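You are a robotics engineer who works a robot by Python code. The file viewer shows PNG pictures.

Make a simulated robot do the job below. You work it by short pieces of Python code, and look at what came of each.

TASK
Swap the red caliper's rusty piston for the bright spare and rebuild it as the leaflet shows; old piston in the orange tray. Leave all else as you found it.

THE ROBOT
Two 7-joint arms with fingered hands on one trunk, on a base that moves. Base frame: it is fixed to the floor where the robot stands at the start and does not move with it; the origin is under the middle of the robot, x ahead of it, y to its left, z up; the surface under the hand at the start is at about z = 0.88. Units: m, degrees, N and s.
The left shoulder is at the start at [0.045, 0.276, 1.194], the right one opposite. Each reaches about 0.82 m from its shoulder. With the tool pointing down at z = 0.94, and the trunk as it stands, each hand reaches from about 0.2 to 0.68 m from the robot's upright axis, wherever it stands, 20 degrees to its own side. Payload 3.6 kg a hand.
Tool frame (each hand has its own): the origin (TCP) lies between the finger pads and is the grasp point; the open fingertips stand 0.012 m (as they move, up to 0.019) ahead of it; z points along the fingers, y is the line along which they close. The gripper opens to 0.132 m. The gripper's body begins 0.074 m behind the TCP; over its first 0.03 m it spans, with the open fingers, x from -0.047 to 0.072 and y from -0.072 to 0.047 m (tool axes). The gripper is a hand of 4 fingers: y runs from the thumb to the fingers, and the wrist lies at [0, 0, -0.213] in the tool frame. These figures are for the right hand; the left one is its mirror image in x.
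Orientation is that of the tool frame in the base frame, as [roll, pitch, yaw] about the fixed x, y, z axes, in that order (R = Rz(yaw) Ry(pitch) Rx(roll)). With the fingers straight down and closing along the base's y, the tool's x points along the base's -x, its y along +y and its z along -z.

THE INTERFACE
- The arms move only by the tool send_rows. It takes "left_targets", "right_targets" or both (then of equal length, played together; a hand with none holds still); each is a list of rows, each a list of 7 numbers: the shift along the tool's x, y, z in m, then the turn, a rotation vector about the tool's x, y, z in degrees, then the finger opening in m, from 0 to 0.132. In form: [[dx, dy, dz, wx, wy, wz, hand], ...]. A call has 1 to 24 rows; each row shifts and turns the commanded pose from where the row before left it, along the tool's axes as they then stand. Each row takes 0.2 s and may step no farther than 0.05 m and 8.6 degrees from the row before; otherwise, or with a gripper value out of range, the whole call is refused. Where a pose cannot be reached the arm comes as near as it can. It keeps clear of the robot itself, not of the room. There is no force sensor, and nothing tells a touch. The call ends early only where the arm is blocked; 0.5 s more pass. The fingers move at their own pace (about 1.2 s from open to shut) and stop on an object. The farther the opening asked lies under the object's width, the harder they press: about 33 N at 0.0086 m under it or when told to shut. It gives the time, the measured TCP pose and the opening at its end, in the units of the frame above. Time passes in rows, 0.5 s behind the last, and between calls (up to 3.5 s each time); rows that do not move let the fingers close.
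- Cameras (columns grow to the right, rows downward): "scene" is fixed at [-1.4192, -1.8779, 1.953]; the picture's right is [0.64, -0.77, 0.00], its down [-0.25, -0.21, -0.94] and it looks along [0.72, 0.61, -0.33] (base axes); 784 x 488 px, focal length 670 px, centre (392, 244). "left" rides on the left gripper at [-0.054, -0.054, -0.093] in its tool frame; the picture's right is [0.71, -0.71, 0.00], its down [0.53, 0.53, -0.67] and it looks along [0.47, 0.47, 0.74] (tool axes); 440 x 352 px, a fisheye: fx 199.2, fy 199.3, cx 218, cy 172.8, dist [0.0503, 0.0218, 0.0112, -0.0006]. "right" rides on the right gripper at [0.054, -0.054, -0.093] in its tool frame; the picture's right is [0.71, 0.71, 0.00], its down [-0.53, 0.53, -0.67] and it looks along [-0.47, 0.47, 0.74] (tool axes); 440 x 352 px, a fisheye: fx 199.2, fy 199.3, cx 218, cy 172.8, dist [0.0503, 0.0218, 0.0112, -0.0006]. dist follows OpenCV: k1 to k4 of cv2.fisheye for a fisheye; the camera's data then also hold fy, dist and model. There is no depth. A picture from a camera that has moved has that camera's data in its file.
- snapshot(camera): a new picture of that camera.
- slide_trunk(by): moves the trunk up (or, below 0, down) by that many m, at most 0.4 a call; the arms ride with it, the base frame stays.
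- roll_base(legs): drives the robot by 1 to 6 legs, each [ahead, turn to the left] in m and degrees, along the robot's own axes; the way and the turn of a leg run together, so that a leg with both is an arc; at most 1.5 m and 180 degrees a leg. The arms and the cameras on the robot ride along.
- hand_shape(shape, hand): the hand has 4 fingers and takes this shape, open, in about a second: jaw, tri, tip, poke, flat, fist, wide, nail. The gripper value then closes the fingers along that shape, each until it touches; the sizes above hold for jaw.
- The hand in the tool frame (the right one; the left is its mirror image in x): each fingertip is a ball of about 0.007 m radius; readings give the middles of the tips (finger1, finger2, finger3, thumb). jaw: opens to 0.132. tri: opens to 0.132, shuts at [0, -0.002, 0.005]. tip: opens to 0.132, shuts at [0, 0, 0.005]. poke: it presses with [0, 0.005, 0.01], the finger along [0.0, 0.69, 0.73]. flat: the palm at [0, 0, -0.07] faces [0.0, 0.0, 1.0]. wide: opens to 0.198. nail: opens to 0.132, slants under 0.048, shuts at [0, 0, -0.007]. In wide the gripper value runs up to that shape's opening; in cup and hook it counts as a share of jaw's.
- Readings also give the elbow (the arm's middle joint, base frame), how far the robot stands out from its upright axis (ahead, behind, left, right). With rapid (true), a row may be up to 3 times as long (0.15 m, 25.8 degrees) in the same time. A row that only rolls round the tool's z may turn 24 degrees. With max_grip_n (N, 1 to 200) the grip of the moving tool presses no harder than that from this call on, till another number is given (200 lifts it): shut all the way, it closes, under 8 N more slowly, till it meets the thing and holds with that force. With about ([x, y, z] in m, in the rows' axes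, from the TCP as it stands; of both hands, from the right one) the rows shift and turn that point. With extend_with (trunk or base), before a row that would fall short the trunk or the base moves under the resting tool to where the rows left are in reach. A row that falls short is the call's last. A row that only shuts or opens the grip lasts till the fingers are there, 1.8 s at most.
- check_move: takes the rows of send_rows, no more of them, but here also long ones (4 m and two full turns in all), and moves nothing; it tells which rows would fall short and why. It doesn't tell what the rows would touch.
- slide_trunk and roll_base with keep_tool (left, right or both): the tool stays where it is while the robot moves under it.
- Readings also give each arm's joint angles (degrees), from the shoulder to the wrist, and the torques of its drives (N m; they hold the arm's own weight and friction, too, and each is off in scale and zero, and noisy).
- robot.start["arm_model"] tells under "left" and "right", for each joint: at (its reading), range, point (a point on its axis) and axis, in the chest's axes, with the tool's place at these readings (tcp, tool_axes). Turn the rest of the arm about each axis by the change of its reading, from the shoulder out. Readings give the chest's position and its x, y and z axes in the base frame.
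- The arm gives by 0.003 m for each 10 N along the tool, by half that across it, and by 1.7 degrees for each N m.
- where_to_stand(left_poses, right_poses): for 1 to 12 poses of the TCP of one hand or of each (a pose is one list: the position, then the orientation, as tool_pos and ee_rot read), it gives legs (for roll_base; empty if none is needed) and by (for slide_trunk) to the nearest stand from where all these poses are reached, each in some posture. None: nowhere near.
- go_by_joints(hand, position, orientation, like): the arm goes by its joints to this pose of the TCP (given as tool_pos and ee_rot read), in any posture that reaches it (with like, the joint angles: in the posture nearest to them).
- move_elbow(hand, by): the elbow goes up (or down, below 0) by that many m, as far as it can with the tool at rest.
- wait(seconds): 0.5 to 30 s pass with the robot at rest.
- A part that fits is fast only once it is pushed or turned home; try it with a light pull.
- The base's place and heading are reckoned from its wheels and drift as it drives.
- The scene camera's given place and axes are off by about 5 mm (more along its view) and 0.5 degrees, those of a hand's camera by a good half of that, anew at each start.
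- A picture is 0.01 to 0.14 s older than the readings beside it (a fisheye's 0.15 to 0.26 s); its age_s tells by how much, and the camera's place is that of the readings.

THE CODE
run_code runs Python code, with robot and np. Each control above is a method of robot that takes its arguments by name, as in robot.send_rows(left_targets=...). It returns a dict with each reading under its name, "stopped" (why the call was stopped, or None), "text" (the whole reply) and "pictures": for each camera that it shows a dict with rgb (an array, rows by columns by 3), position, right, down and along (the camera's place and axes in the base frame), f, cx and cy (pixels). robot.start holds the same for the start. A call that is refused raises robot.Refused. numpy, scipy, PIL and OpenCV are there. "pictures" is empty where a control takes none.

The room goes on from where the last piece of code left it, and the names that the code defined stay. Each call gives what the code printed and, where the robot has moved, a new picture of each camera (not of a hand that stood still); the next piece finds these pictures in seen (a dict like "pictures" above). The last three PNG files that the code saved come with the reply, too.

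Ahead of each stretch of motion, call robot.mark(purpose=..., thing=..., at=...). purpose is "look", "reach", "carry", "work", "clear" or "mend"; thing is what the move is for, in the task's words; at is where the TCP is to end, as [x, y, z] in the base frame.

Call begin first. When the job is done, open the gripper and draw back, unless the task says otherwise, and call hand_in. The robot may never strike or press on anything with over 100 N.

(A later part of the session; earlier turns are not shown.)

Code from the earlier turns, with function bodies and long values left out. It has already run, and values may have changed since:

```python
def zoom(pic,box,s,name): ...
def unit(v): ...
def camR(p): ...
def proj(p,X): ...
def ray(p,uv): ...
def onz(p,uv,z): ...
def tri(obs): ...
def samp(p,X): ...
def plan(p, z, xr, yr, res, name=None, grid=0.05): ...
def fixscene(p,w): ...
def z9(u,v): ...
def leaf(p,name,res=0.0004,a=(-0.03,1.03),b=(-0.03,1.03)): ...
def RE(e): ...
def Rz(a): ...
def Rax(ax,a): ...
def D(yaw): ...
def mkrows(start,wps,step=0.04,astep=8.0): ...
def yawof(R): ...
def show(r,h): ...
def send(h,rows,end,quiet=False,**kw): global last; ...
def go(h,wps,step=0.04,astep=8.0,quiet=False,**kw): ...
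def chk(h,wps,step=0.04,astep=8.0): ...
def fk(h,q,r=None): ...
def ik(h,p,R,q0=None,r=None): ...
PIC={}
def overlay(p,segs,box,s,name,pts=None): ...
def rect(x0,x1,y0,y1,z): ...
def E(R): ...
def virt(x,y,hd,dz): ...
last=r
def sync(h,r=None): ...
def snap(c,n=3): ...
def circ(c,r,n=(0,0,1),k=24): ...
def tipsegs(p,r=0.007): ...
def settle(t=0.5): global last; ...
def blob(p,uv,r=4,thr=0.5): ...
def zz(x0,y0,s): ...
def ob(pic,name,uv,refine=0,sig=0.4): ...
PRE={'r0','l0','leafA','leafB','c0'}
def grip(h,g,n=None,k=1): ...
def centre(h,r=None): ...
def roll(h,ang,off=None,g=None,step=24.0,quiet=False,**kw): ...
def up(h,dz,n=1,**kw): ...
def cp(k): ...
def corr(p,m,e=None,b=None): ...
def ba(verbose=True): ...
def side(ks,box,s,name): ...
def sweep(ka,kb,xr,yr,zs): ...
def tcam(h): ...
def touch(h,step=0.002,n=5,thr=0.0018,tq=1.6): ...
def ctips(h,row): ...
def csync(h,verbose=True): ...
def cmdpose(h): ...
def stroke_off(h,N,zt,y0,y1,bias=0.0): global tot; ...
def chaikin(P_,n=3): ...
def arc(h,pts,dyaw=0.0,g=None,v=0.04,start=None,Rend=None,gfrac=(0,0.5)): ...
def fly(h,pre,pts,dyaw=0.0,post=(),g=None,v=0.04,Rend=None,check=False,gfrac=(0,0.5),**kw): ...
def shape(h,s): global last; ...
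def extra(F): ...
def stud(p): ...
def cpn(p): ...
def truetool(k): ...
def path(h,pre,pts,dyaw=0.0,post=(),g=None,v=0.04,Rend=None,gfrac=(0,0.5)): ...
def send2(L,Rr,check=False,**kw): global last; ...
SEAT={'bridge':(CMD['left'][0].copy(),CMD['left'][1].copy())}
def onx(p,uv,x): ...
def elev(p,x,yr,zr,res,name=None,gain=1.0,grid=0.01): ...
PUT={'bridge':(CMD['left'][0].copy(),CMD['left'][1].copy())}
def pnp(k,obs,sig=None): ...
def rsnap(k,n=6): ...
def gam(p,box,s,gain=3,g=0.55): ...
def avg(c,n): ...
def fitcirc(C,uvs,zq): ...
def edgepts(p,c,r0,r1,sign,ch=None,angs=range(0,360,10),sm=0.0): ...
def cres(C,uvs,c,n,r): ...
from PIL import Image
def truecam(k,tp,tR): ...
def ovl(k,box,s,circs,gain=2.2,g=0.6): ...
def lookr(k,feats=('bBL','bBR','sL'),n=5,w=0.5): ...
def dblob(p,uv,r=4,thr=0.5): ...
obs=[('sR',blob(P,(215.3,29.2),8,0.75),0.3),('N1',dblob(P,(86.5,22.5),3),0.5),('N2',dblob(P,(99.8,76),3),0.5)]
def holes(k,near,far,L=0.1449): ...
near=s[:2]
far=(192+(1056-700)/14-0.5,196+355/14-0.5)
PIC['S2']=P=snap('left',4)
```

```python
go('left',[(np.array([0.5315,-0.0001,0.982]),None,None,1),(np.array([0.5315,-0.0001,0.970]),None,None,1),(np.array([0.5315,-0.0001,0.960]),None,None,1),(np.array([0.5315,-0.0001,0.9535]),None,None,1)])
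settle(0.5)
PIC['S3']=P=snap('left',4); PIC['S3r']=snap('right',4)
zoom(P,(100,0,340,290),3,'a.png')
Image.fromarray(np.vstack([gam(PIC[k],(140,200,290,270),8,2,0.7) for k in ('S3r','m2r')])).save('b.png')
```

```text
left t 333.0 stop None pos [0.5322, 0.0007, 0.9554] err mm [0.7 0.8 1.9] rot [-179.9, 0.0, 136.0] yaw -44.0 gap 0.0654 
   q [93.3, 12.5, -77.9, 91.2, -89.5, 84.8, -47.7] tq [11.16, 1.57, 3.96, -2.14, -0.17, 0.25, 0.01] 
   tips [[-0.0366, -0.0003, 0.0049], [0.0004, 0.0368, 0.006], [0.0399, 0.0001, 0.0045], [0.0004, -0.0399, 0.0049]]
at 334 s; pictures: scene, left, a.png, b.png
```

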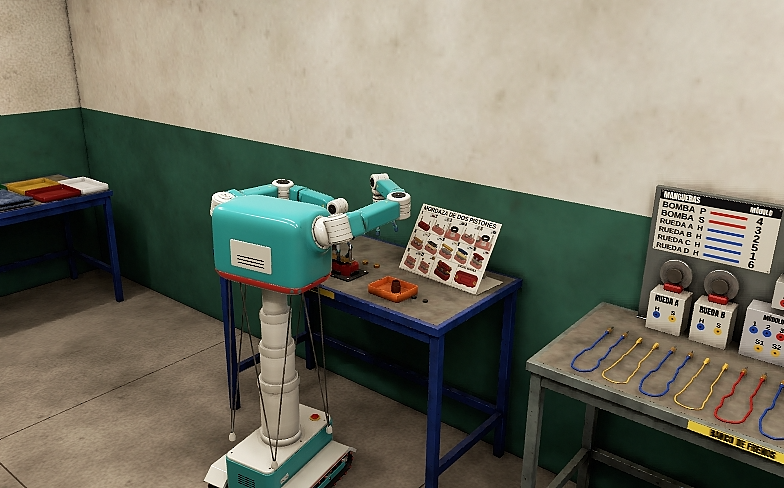

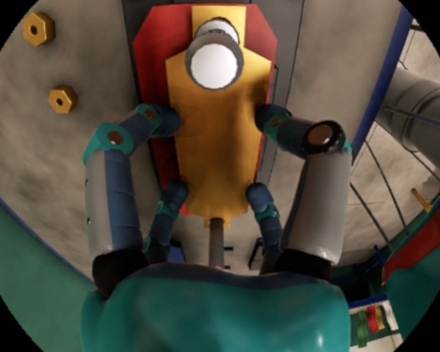

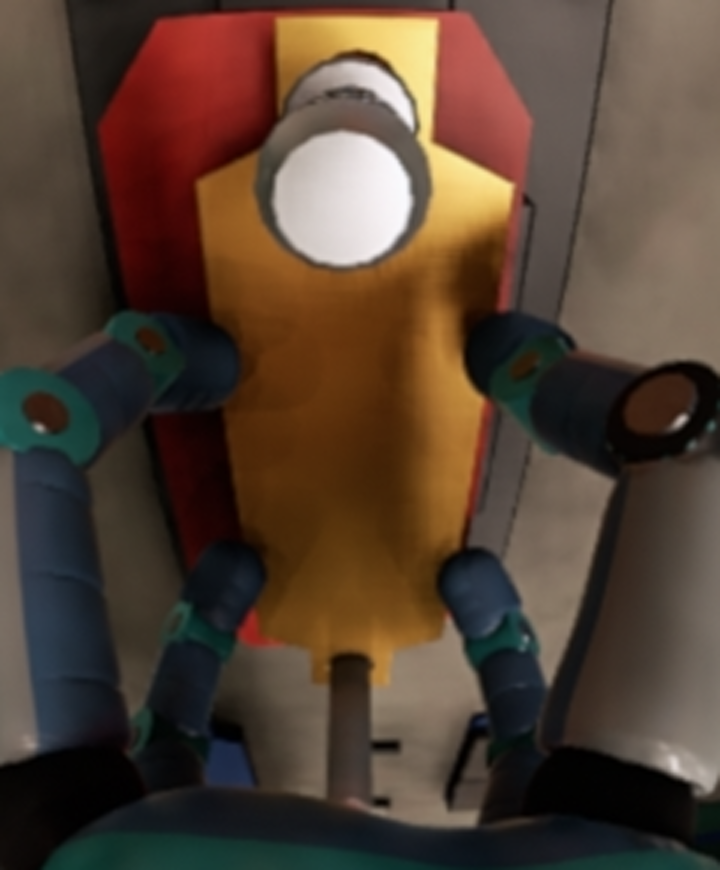

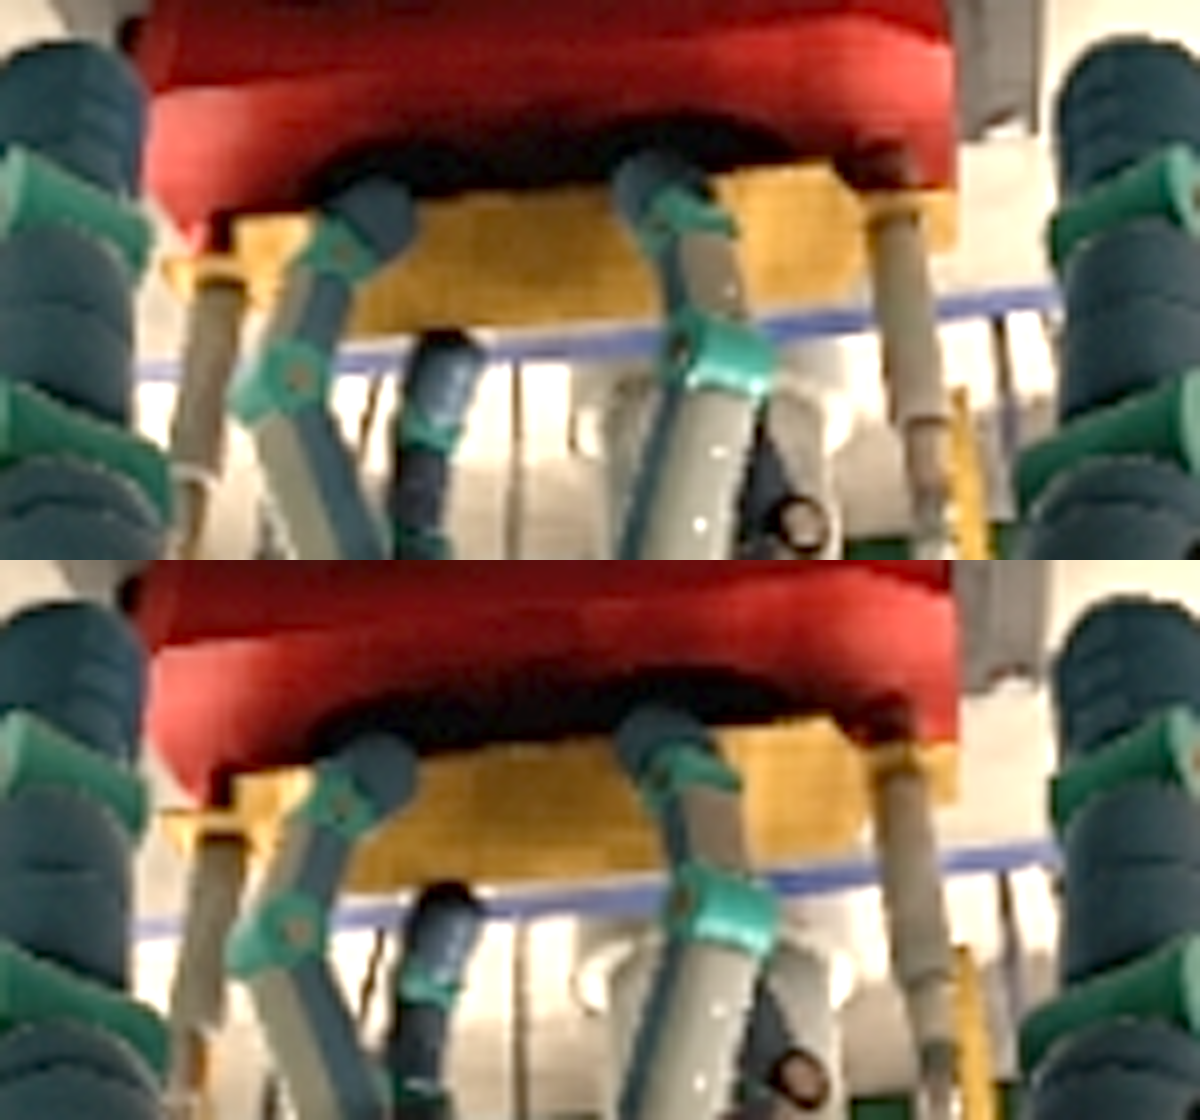

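```python
for k in ('ipad','block','opad','bridge'): print(k,PUT[k][0],round(yawof(PUT[k][1]),1),SEAT[k][0],round(yawof(SEAT[k][1]),1))
robot.mark(purpose="clear", thing="brass shim", at=[0.5315,0.0,1.05])
go('left',[(np.array([0.5315,0.0,0.955]),None,0.082,1),(None,None,0.082,2),(np.array([0.5315,0.0,0.975]),None,0.088,1),(np.array([0.5315,0.0,1.015]),None,0.094,1)],quiet=True)
robot.mark(purpose="reach", thing="inner pad", at=[0.435,0.28,0.8965])
fly('left',[],[(0.5315,0.0,1.06),(0.48,0.14,1.06),(0.435,0.28,1.0),(0.435,0.28,0.925)],0,g=0.096,Rend=PUT['ipad'][1],v=0.045)
settle(0.5)
PIC['I0']=P=snap('left',4); PIC['I0r']=snap('right',4)
zoom(P,(60,0,380,290),3,'a.png')
Image.fromarray(np.vstack([gam(PIC[k],(140,200,290,270),8,2,0.7) for k in ('I0r','m1r')])).save('b.png')
```

```text
ipad [0.435  0.28   0.8965] -45.0 [ 5.31021112e-01 -5.76133345e-04  9.63500000e-01] -44.6
block [0.6    0.485  0.8955] -45.0 [5.298e-01 7.000e-04 9.780e-01] -45.0
opad [0.615  0.29   0.8985] -45.0 [0.5306 0.     0.9935] -45.0
bridge [0.725 0.29  0.939] -45.0 [ 5.302e-01 -8.000e-04  1.021e+00] -45.0
left t 339.2 stop None pos [0.4355, 0.2792, 0.9252] err mm [ 0.5 -0.8  0.2] rot [-179.8, -0.1, 134.8] yaw -45.2 gap 0.0942 
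   q [69.3, 65.7, -72.7, 138.0, -98.1, 83.7, -58.7] tq [8.93, 2.43, 3.8, -1.57, -0.1, 0.29, -0.1] 
   tips [[-0.0535, 0.0002, 0.0053], [-0.0006, 0.0536, 0.0041], [0.0535, 0.0, 0.006], [0.0005, -0.0538, 0.0054]]
at 340 s; pictures: scene, left, a.png, b.png
```

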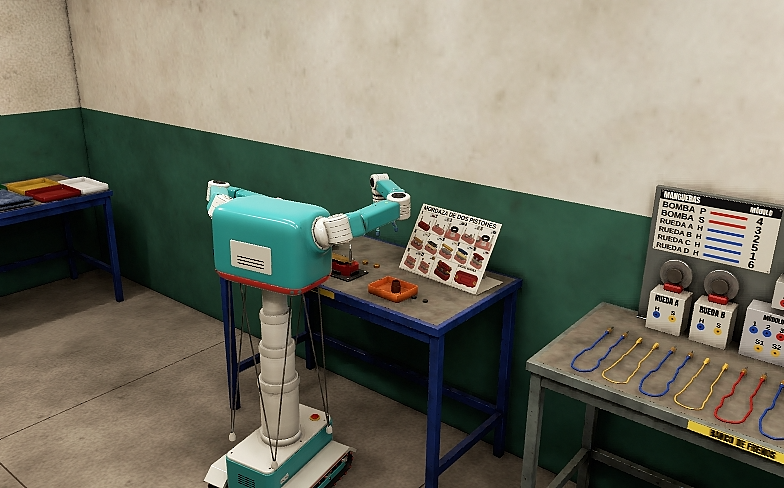

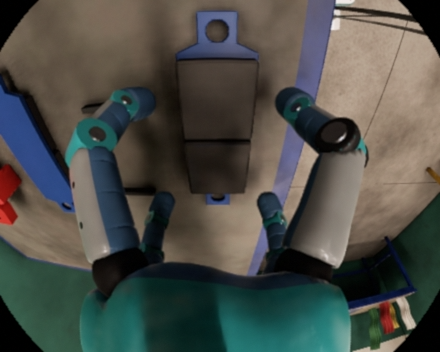

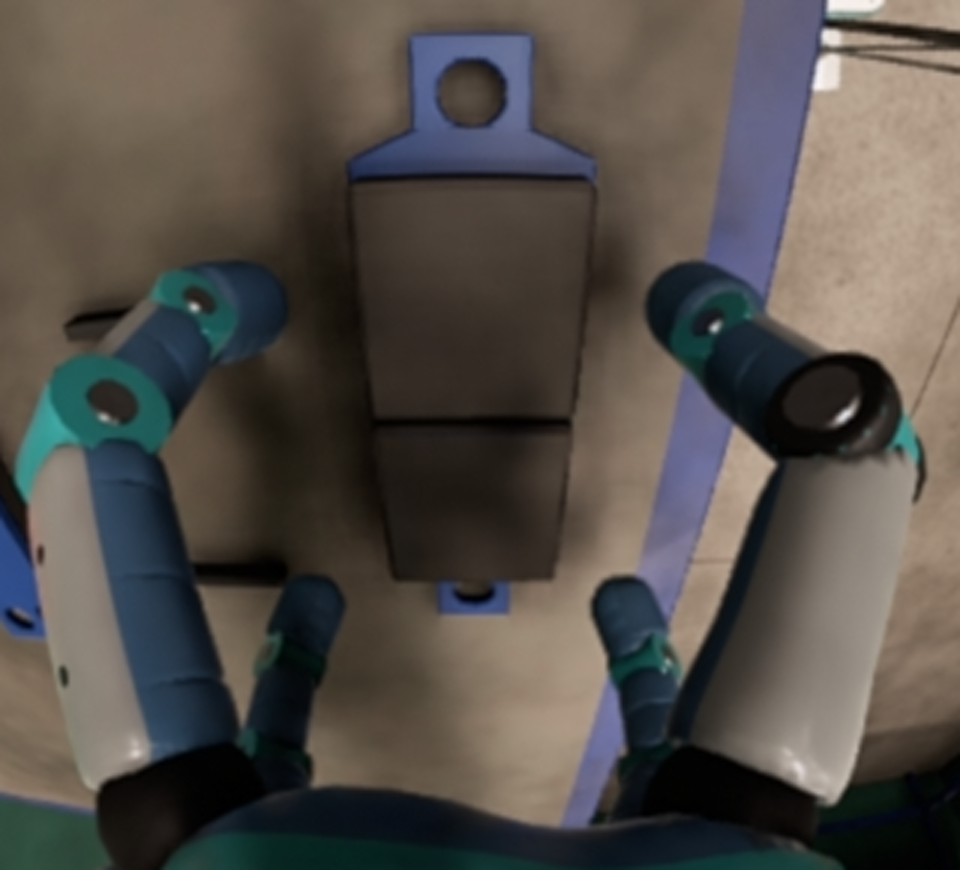

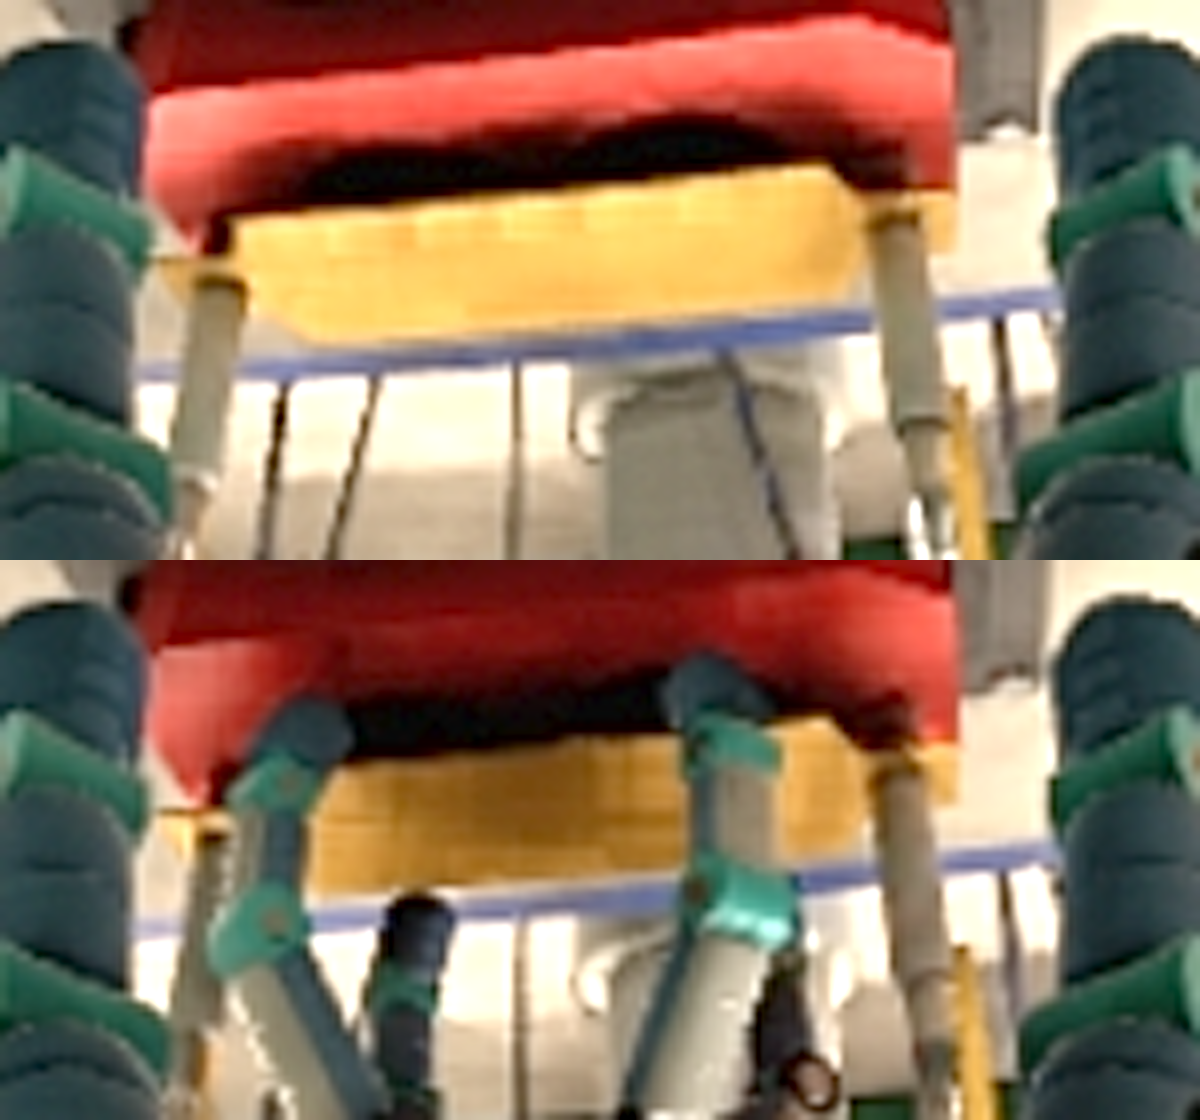

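```python
C=cp('I0')
a=onz(C,(60+472/3-0.5,92/3-0.5),0.886); b=onz(C,(60+474/3-0.5,592/3-0.5),0.886)
print(a,b,(a+b)/2,np.degrees(np.arctan2(a[0]-b[0],b[1]-a[1])))
```

```text
[0.43456032 0.20692132 0.886     ] [0.43521312 0.35516529 0.886     ] [0.43488672 0.2810433  0.886     ] -0.2523049337240913
at 340 s; pictures: none, as the robot has not moved
```

```python
go('left',[(np.array([0.4345,0.2805,0.908]),None,0.092,1),(np.array([0.4345,0.2805,0.8965]),None,0.09,1)],quiet=True)
grip('left',0.0,20)
robot.mark(purpose="carry", thing="inner pad", at=[0.531,0.0,0.9635])
go('left',[(np.array([0.4345,0.2805,0.903]),None,None,1),(np.array([0.4345,0.2805,0.925]),None,None,1)])
PIC['I1']=P=snap('left',4)
zoom(P,(60,0,380,290),3,'a.png')
```

```text
left t 342.1 stop None pos [0.4347, 0.2796, 0.8966] err mm [ 0.2 -0.9  0.1] rot [-179.8, -0.1, 135.0] yaw -45.0 gap 0.0677 
   q [67.0, 64.5, -76.3, 136.8, -103.3, 81.5, -58.6] tq [8.77, 2.67, 3.98, -0.84, -0.34, 0.32, -0.04] 
   tips [[-0.0401, -0.0001, 0.0048], [-0.0004, 0.0402, 0.0042], [0.0411, 0.0005, 0.0051], [-0.0005, -0.0404, 0.0047]]
left t 343.0 stop None pos [0.4358, 0.2802, 0.9255] err mm [ 1.3 -0.3  0.5] rot [-179.7, -0.1, 134.7] yaw -45.3 gap 0.0677 
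   q [70.1, 66.2, -73.3, 138.3, -97.7, 83.2, -58.7] tq [9.89, 2.81, 4.75, -1.46, -0.13, 0.35, -0.12] 
   tips [[-0.0401, -0.0001, 0.0048], [-0.0004, 0.0402, 0.0042], [0.0411, 0.0005, 0.0051], [-0.0005, -0.0404, 0.0047]]
at 343 s; pictures: scene, left, a.png
```

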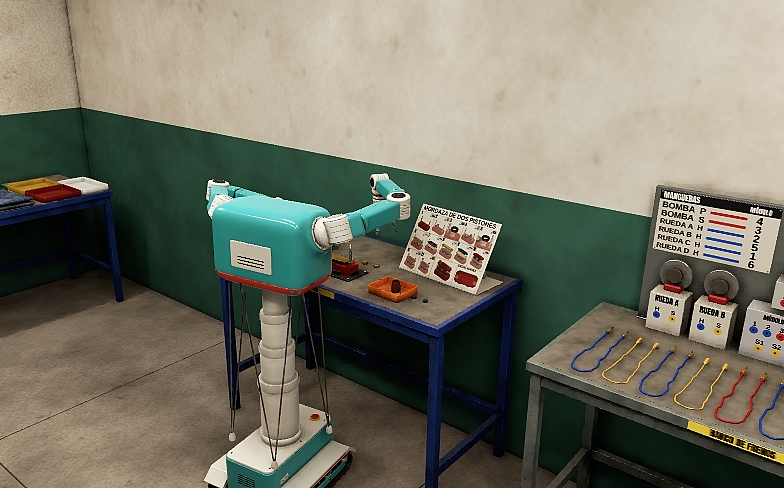

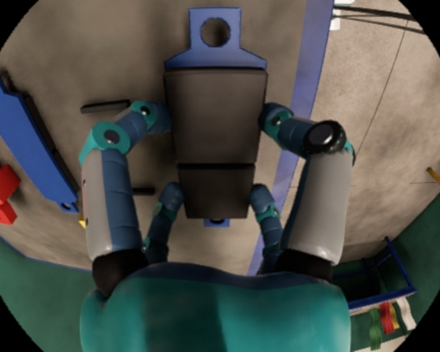

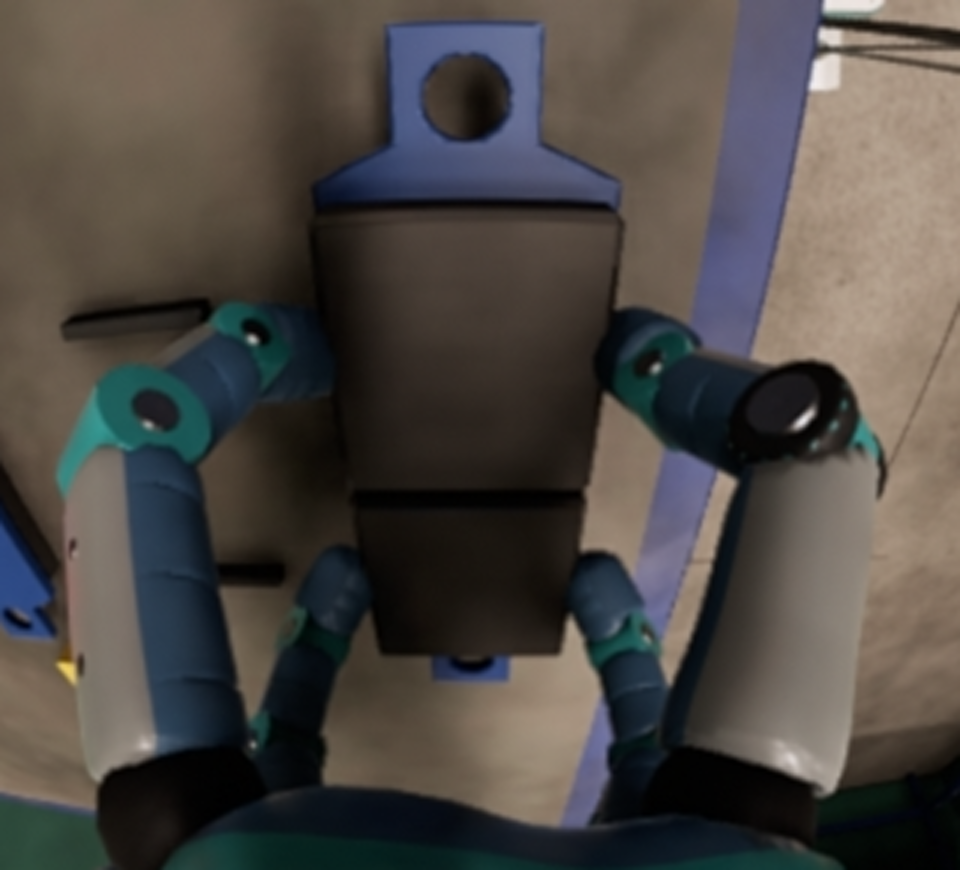

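```python
def circfit(pts):
    pts=np.array(pts); A=np.c_[2*pts,np.ones(len(pts))]; s=np.linalg.lstsq(A,(pts**2).sum(1),rcond=None)[0]; return s[:2],np.sqrt(s[2]+s[0]**2+s[1]**2)
TC=tcam('left')
def inhand(near,far,zt):
    out=[]
    for u in (near,far):
        d=ray(TC,u); out.append(TC['position']+d*(zt-TC['position'][2])/d[2])
    return out
def aim(near,far,zt,ref=((218.58,31.19),(216.93,220.86),0.0064),refcmd=(0.5315,0.0,-44.3)):
    a0,b0=inhand(*ref); a,b=inhand(near,far,zt)
    R0=D(refcmd[2]); A=R0@a0; B=R0@b0
    a1,b1=R0@a,R0@b
    ang=np.degrees(np.arctan2((B-A)[1],(B-A)[0])-np.arctan2((b1-a1)[1],(b1-a1)[0]))
    R1=D(refcmd[2]+ang); p=np.array(refcmd[:2])+(A-R1@a)[:2]
    print('len %.4f'%np.linalg.norm(a-b),'cmd',p.round(4),'yaw %.2f'%(refcmd[2]+ang)); return p,refcmd[2]+ang
P=PIC['I1']
c,r=circfit(edgepts(P,(215,31.5),11,19,1,ch=[-1,0,1],angs=range(0,360,15))); print(c,r)
Image.fromarray(np.hstack([gam(P,(195,8,245,58),14,1.5,0.8),gam(P,(192,196,242,246),14,2,0.8)])).save('a.png')
print(np.linalg.norm(np.subtract(*inhand((218.58,31.19),(216.93,220.86),0.0064))))
```

```text
[214.64765893  31.90497998] 14.055890632891076
0.14501815568658089
at 343 s; pictures: a.png
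```

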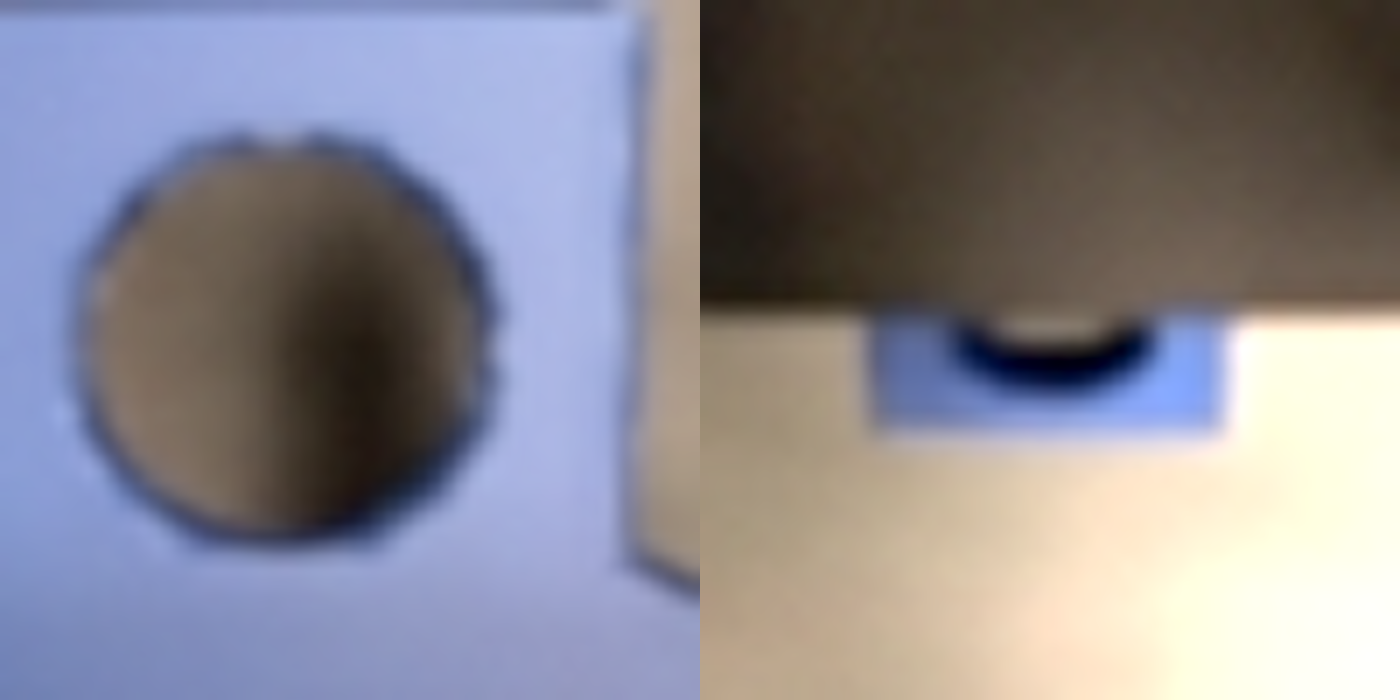

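```python
pa,ya=aim((214.8,31.8),(216.6,219.4),0.008)
fly('left',[],[(0.4345,0.28,1.02),(0.47,0.19,1.07),(pa[0],0.03,1.07),(pa[0],pa[1],1.055)],0,post=[(np.array([pa[0],pa[1],1.042]),None,None,1)],Rend=D(ya),v=0.038)
settle(0.5)
PIC['I2']=P=snap('left',4)
def two(P): Image.fromarray(np.hstack([gam(P,(193,6,243,56),14,1.2,0.9),gam(P,(192,196,242,246),14,2,0.8)])).save('a.png')
two(P)
```

```text
len 0.1447 cmd [ 5.305e-01 -4.000e-04] yaw -44.87
left t 347.1 stop None pos [0.5326, 0.0001, 1.0429] err mm [2.1 0.5 0.9] rot [-179.8, -0.1, 134.7] yaw -45.3 gap 0.0673 
   q [101.5, 15.4, -71.4, 90.5, -80.5, 90.7, -49.7] tq [12.51, 4.42, 6.11, -2.95, -0.17, 0.29, -0.06] 
   tips [[-0.0401, -0.0001, 0.0048], [-0.0004, 0.0402, 0.0042], [0.0411, 0.0005, 0.0051], [-0.0005, -0.0404, 0.0047]]
at 348 s; pictures: scene, left, a.png
```

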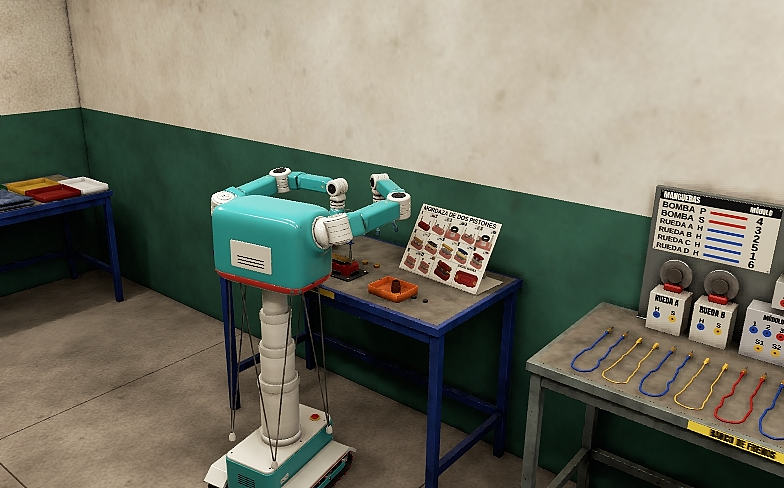

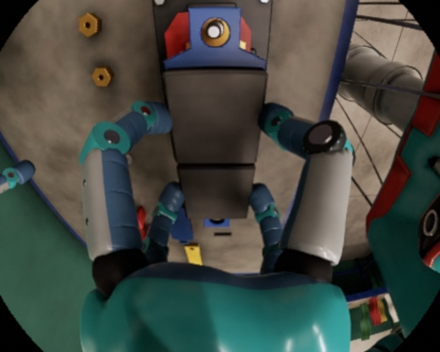

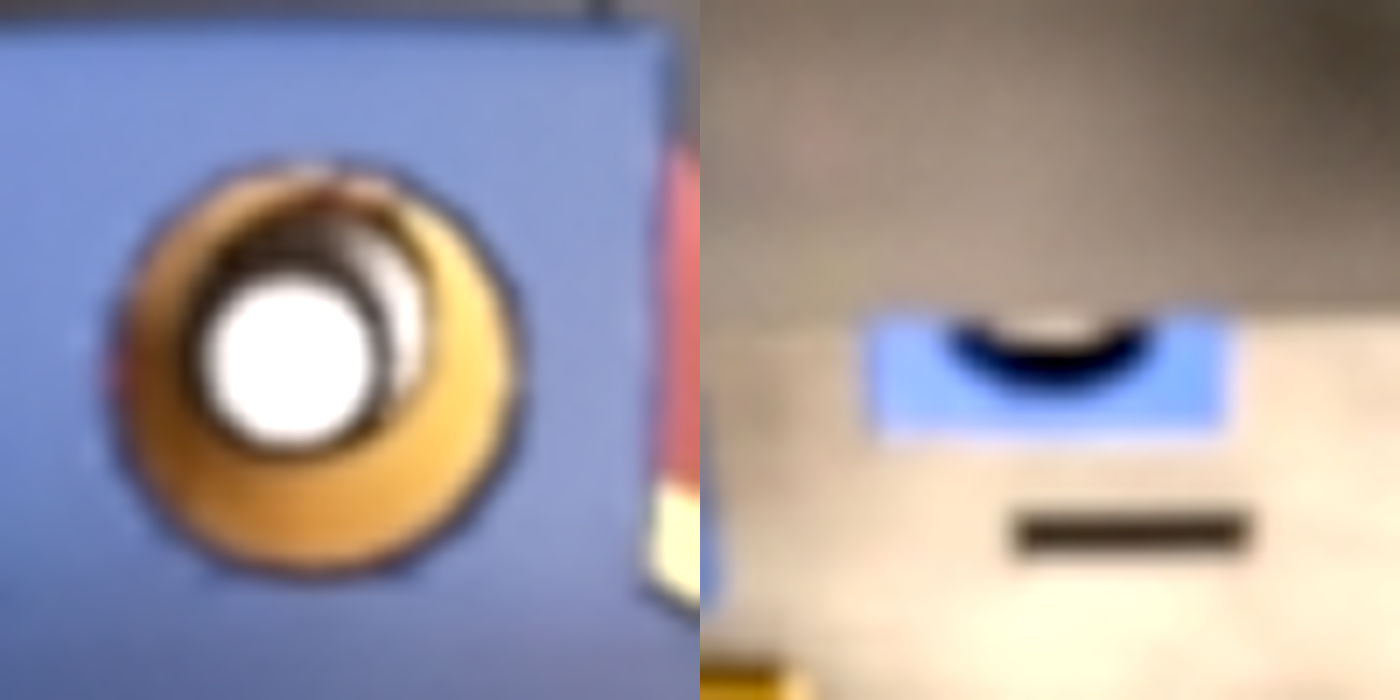

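```python
go('left',[(np.array([0.5304,-0.0004,1.033]),D(-44.45),None,1),(np.array([0.5304,-0.0004,1.020]),None,None,1),(np.array([0.5304,-0.0004,1.009]),None,None,1)])
settle(0.5)
PIC['I3']=P=snap('left',4); two(P)
```

```text
left t 348.7 stop None pos [0.5314, -0.0003, 1.008] err mm [ 1.   0.1 -1. ] rot [-179.7, 0.0, 135.3] yaw -44.7 gap 0.0672 
   q [98.7, 14.6, -74.1, 91.4, -83.5, 88.0, -48.7] tq [12.74, 3.2, 6.05, -2.82, -0.21, 0.28, -0.06] 
   tips [[-0.0401, -0.0001, 0.0048], [-0.0004, 0.0402, 0.0042], [0.0411, 0.0005, 0.0051], [-0.0005, -0.0404, 0.0047]]
at 349 s; pictures: scene, left, a.png
```

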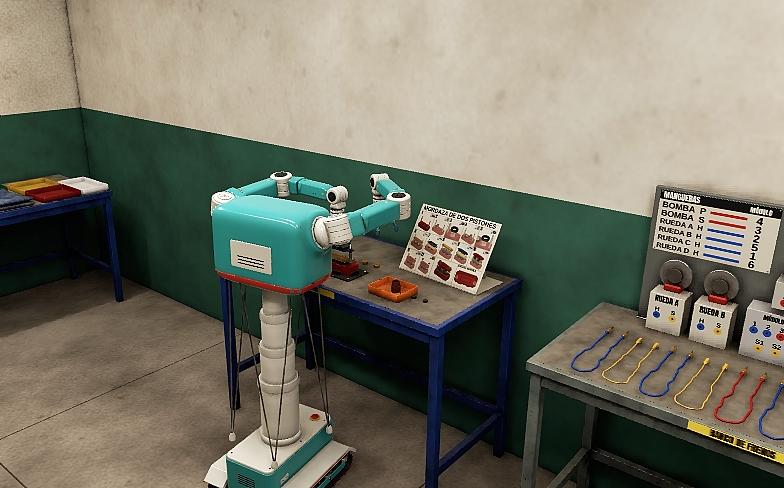

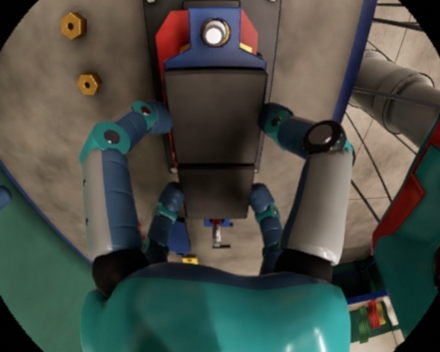

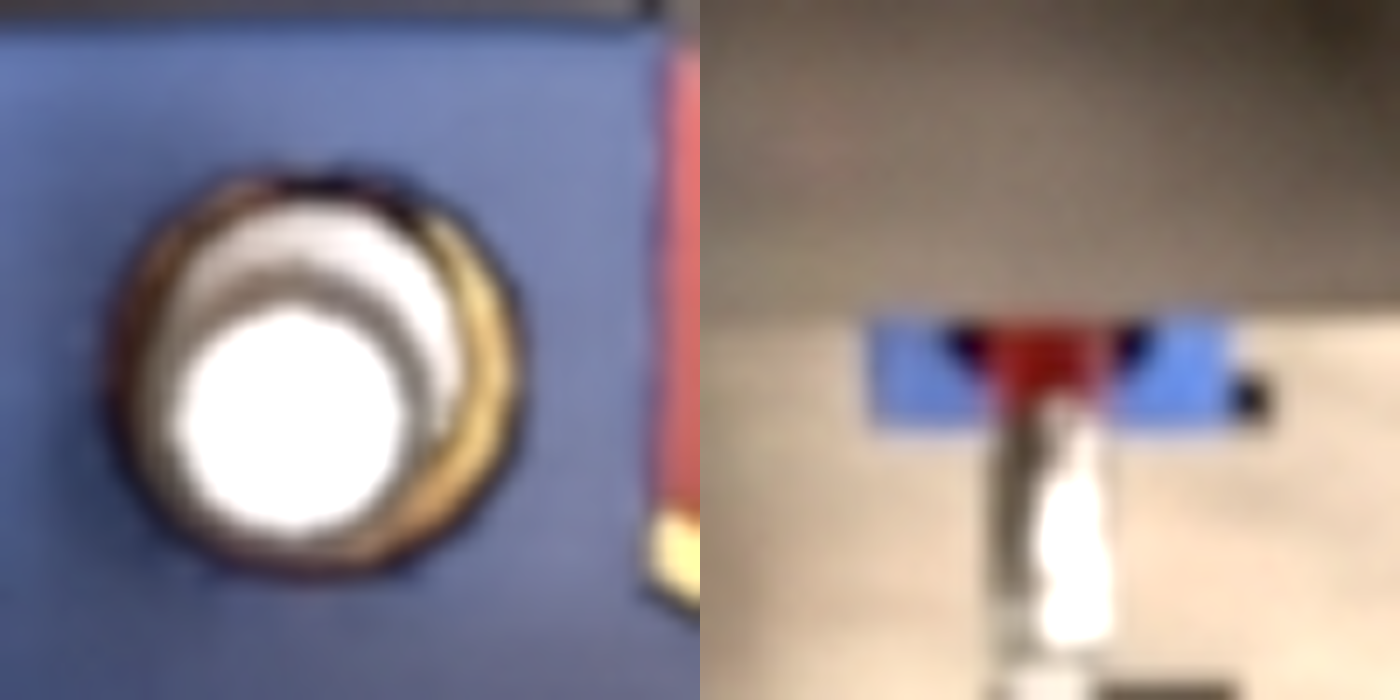

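```python
def slide(h,xy,zs,chk=2,thr=0.0028):
    go(h,[(np.r_[xy,z],None,None,1) for z in zs[:chk]])
    if last[h+'_tool_pos'][2]-zs[chk-1]>thr: print('LAG'); return False
    go(h,[(np.r_[xy,z],None,None,1) for z in zs[chk:]]); return True
slide('left',(0.5306,-0.0007),[1.003,0.997,0.985,0.972,0.965,0.961])
settle(0.5)
PIC['I4']=P=snap('left',4); PIC['I4r']=snap('right',4)
print([ (k,PIC[k]['tp'].round(4)) for k in PIC if k.startswith('k') or k.startswith('l')])
Image.fromarray(gam(PIC['I4r'],(140,200,290,280),8,2,0.7)).save('b.png')
```

```text
left t 350.1 stop None pos [0.5312, 0.0007, 0.9968] err mm [ 0.6  1.4 -0.2] rot [-179.7, 0.0, 135.3] yaw -44.7 gap 0.0672 
   q [97.8, 14.3, -75.1, 91.6, -84.5, 87.2, -48.5] tq [12.64, 3.48, 6.15, -2.43, -0.14, 0.29, -0.05] 
   tips [[-0.0401, -0.0001, 0.0048], [-0.0004, 0.0402, 0.0042], [0.0411, 0.0005, 0.0051], [-0.0005, -0.0404, 0.0047]]
left t 351.4 stop None pos [0.5311, 0.0002, 0.9622] err mm [0.5 0.9 1.2] rot [-179.8, -0.2, 135.4] yaw -44.6 gap 0.0672 
   q [94.9, 13.0, -78.1, 91.5, -87.7, 84.4, -48.2] tq [12.29, 3.19, 5.44, -2.16, -0.21, 0.14, -0.03] 
   tips [[-0.0401, -0.0001, 0.0048], [-0.0004, 0.0402, 0.0042], [0.0411, 0.0005, 0.0051], [-0.0005, -0.0404, 0.0047]]
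Traceback (most recent call last):
  File "code159", line 8, in <module>
    print([ (k,PIC[k]['tp'].round(4)) for k in PIC if k.startswith('k') or k.startswith('l')])
               ~~~~~~^^^^^^
KeyError: 'tp'
at 352 s; pictures: scene, left
```

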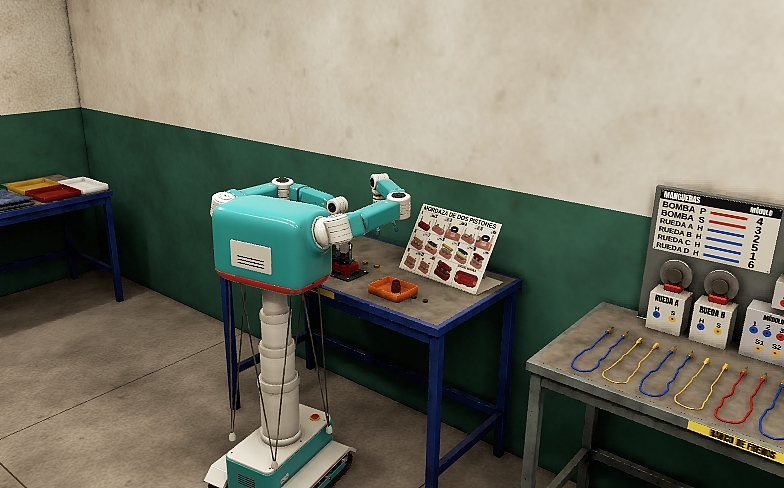

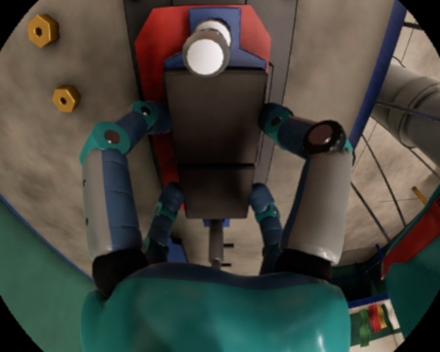

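```python
robot.mark(purpose="work", thing="inner pad", at=[0.5306,-0.0005,0.961])
go('left',[(np.array([0.5306,-0.0005,0.957]),None,None,1)])
PIC['I4r']=snap('right',4)
ks=[k for k in PIC if k.endswith('r') and PIC[k].get('hand')=='right']; print(ks)
Image.fromarray(gam(PIC['I4r'],(140,200,290,280),8,2,0.7)).save('b.png')
```

```text
left t 352.6 stop None pos [0.5311, 0.0003, 0.9618] err mm [0.5 0.8 4.8] rot [-179.8, -0.1, 135.4] yaw -44.6 gap 0.0672 
   q [94.8, 13.1, -78.1, 91.6, -87.9, 84.3, -48.2] tq [9.45, 2.37, 2.58, -2.46, -0.29, 0.44, -0.07] 
   tips [[-0.0401, -0.0001, 0.0048], [-0.0004, 0.0402, 0.0042], [0.0411, 0.0005, 0.0051], [-0.0005, -0.0404, 0.0047]]
['h0r', 'h2r', 'i1r', 'i2r', 'j0r', 'j1r', 'j2r', 'k0r', 'k1r', 'k2r', 'k3r', 'm0r', 'm1r', 'm2r', 'm3r', 'm5r', 'r0r', 'S0r', 'S1r', 'S2r', 'S3r', 'I0r', 'I4r']
at 353 s; pictures: scene, b.png
```

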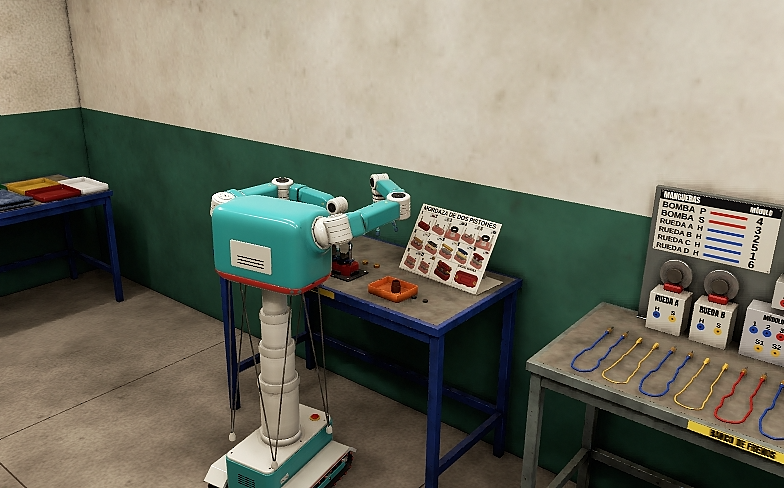

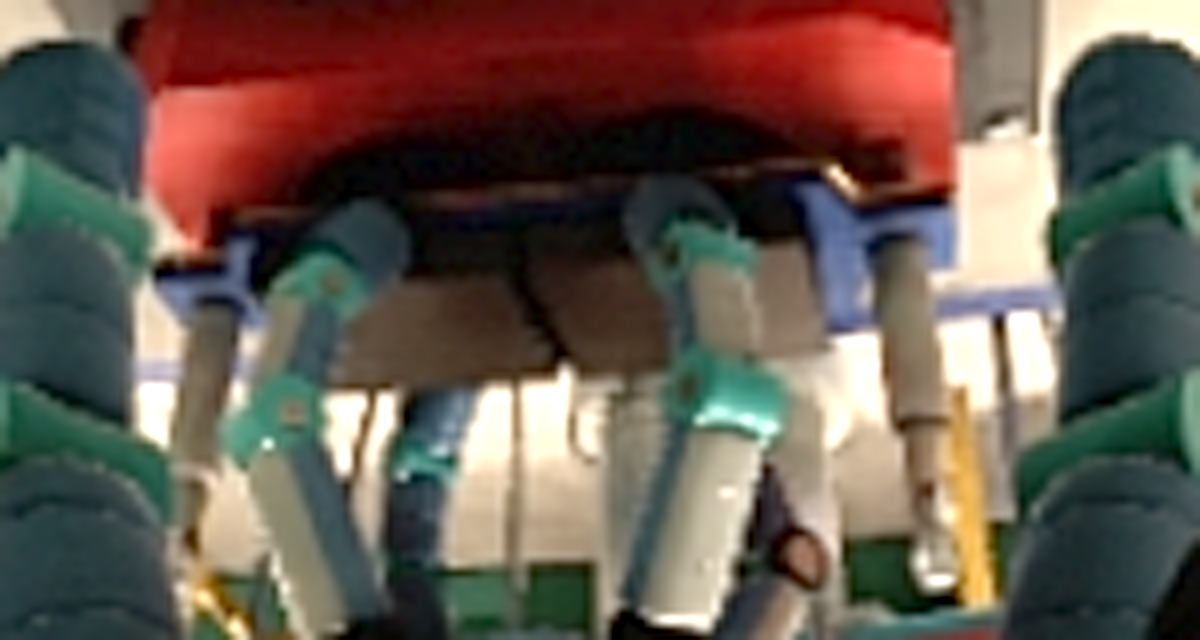

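```python
robot.mark(purpose="clear", thing="inner pad", at=[0.5306,0.0,1.05])
go('left',[(np.array([0.5306,-0.0003,0.9618]),None,0.084,1),(None,None,0.084,2),(np.array([0.5306,-0.0003,0.98]),None,0.086,1),(np.array([0.5306,-0.0003,1.02]),None,0.086,1)],quiet=True)
robot.mark(purpose="reach", thing="yellow block", at=[0.60,0.485,0.8955])
fly('left',[],[(0.5306,0.0,1.065),(0.55,0.2,1.06),(0.60,0.485,1.0),(0.60,0.485,0.925)],0,g=0.075,Rend=D(-45),v=0.048,gfrac=(0.15,0.5))
settle(0.5)
PIC['B0']=P=snap('left',4); PIC['B0r']=snap('right',4)
zoom(P,(60,0,380,290),3,'a.png')
Image.fromarray(np.vstack([gam(PIC[k],(140,200,290,270),8,2,0.7) for k in ('B0r','k0r')])).save('b.png')
```

```text
left t 357.9 stop None pos [0.601, 0.4863, 0.9242] err mm [ 1.   1.3 -0.8] rot [-179.8, -0.1, 135.4] yaw -44.6 gap 0.0749 
   q [68.7, 69.5, -70.8, 86.8, -88.8, 81.1, -113.6] tq [11.17, 5.4, 4.74, -1.97, -0.23, 0.32, 0.0] 
   tips [[-0.0441, 0.0008, 0.0051], [-0.001, 0.0436, 0.0054], [0.0441, 0.0002, 0.0045], [0.0001, -0.0444, 0.0045]]
at 358 s; pictures: scene, left, a.png, b.png
```

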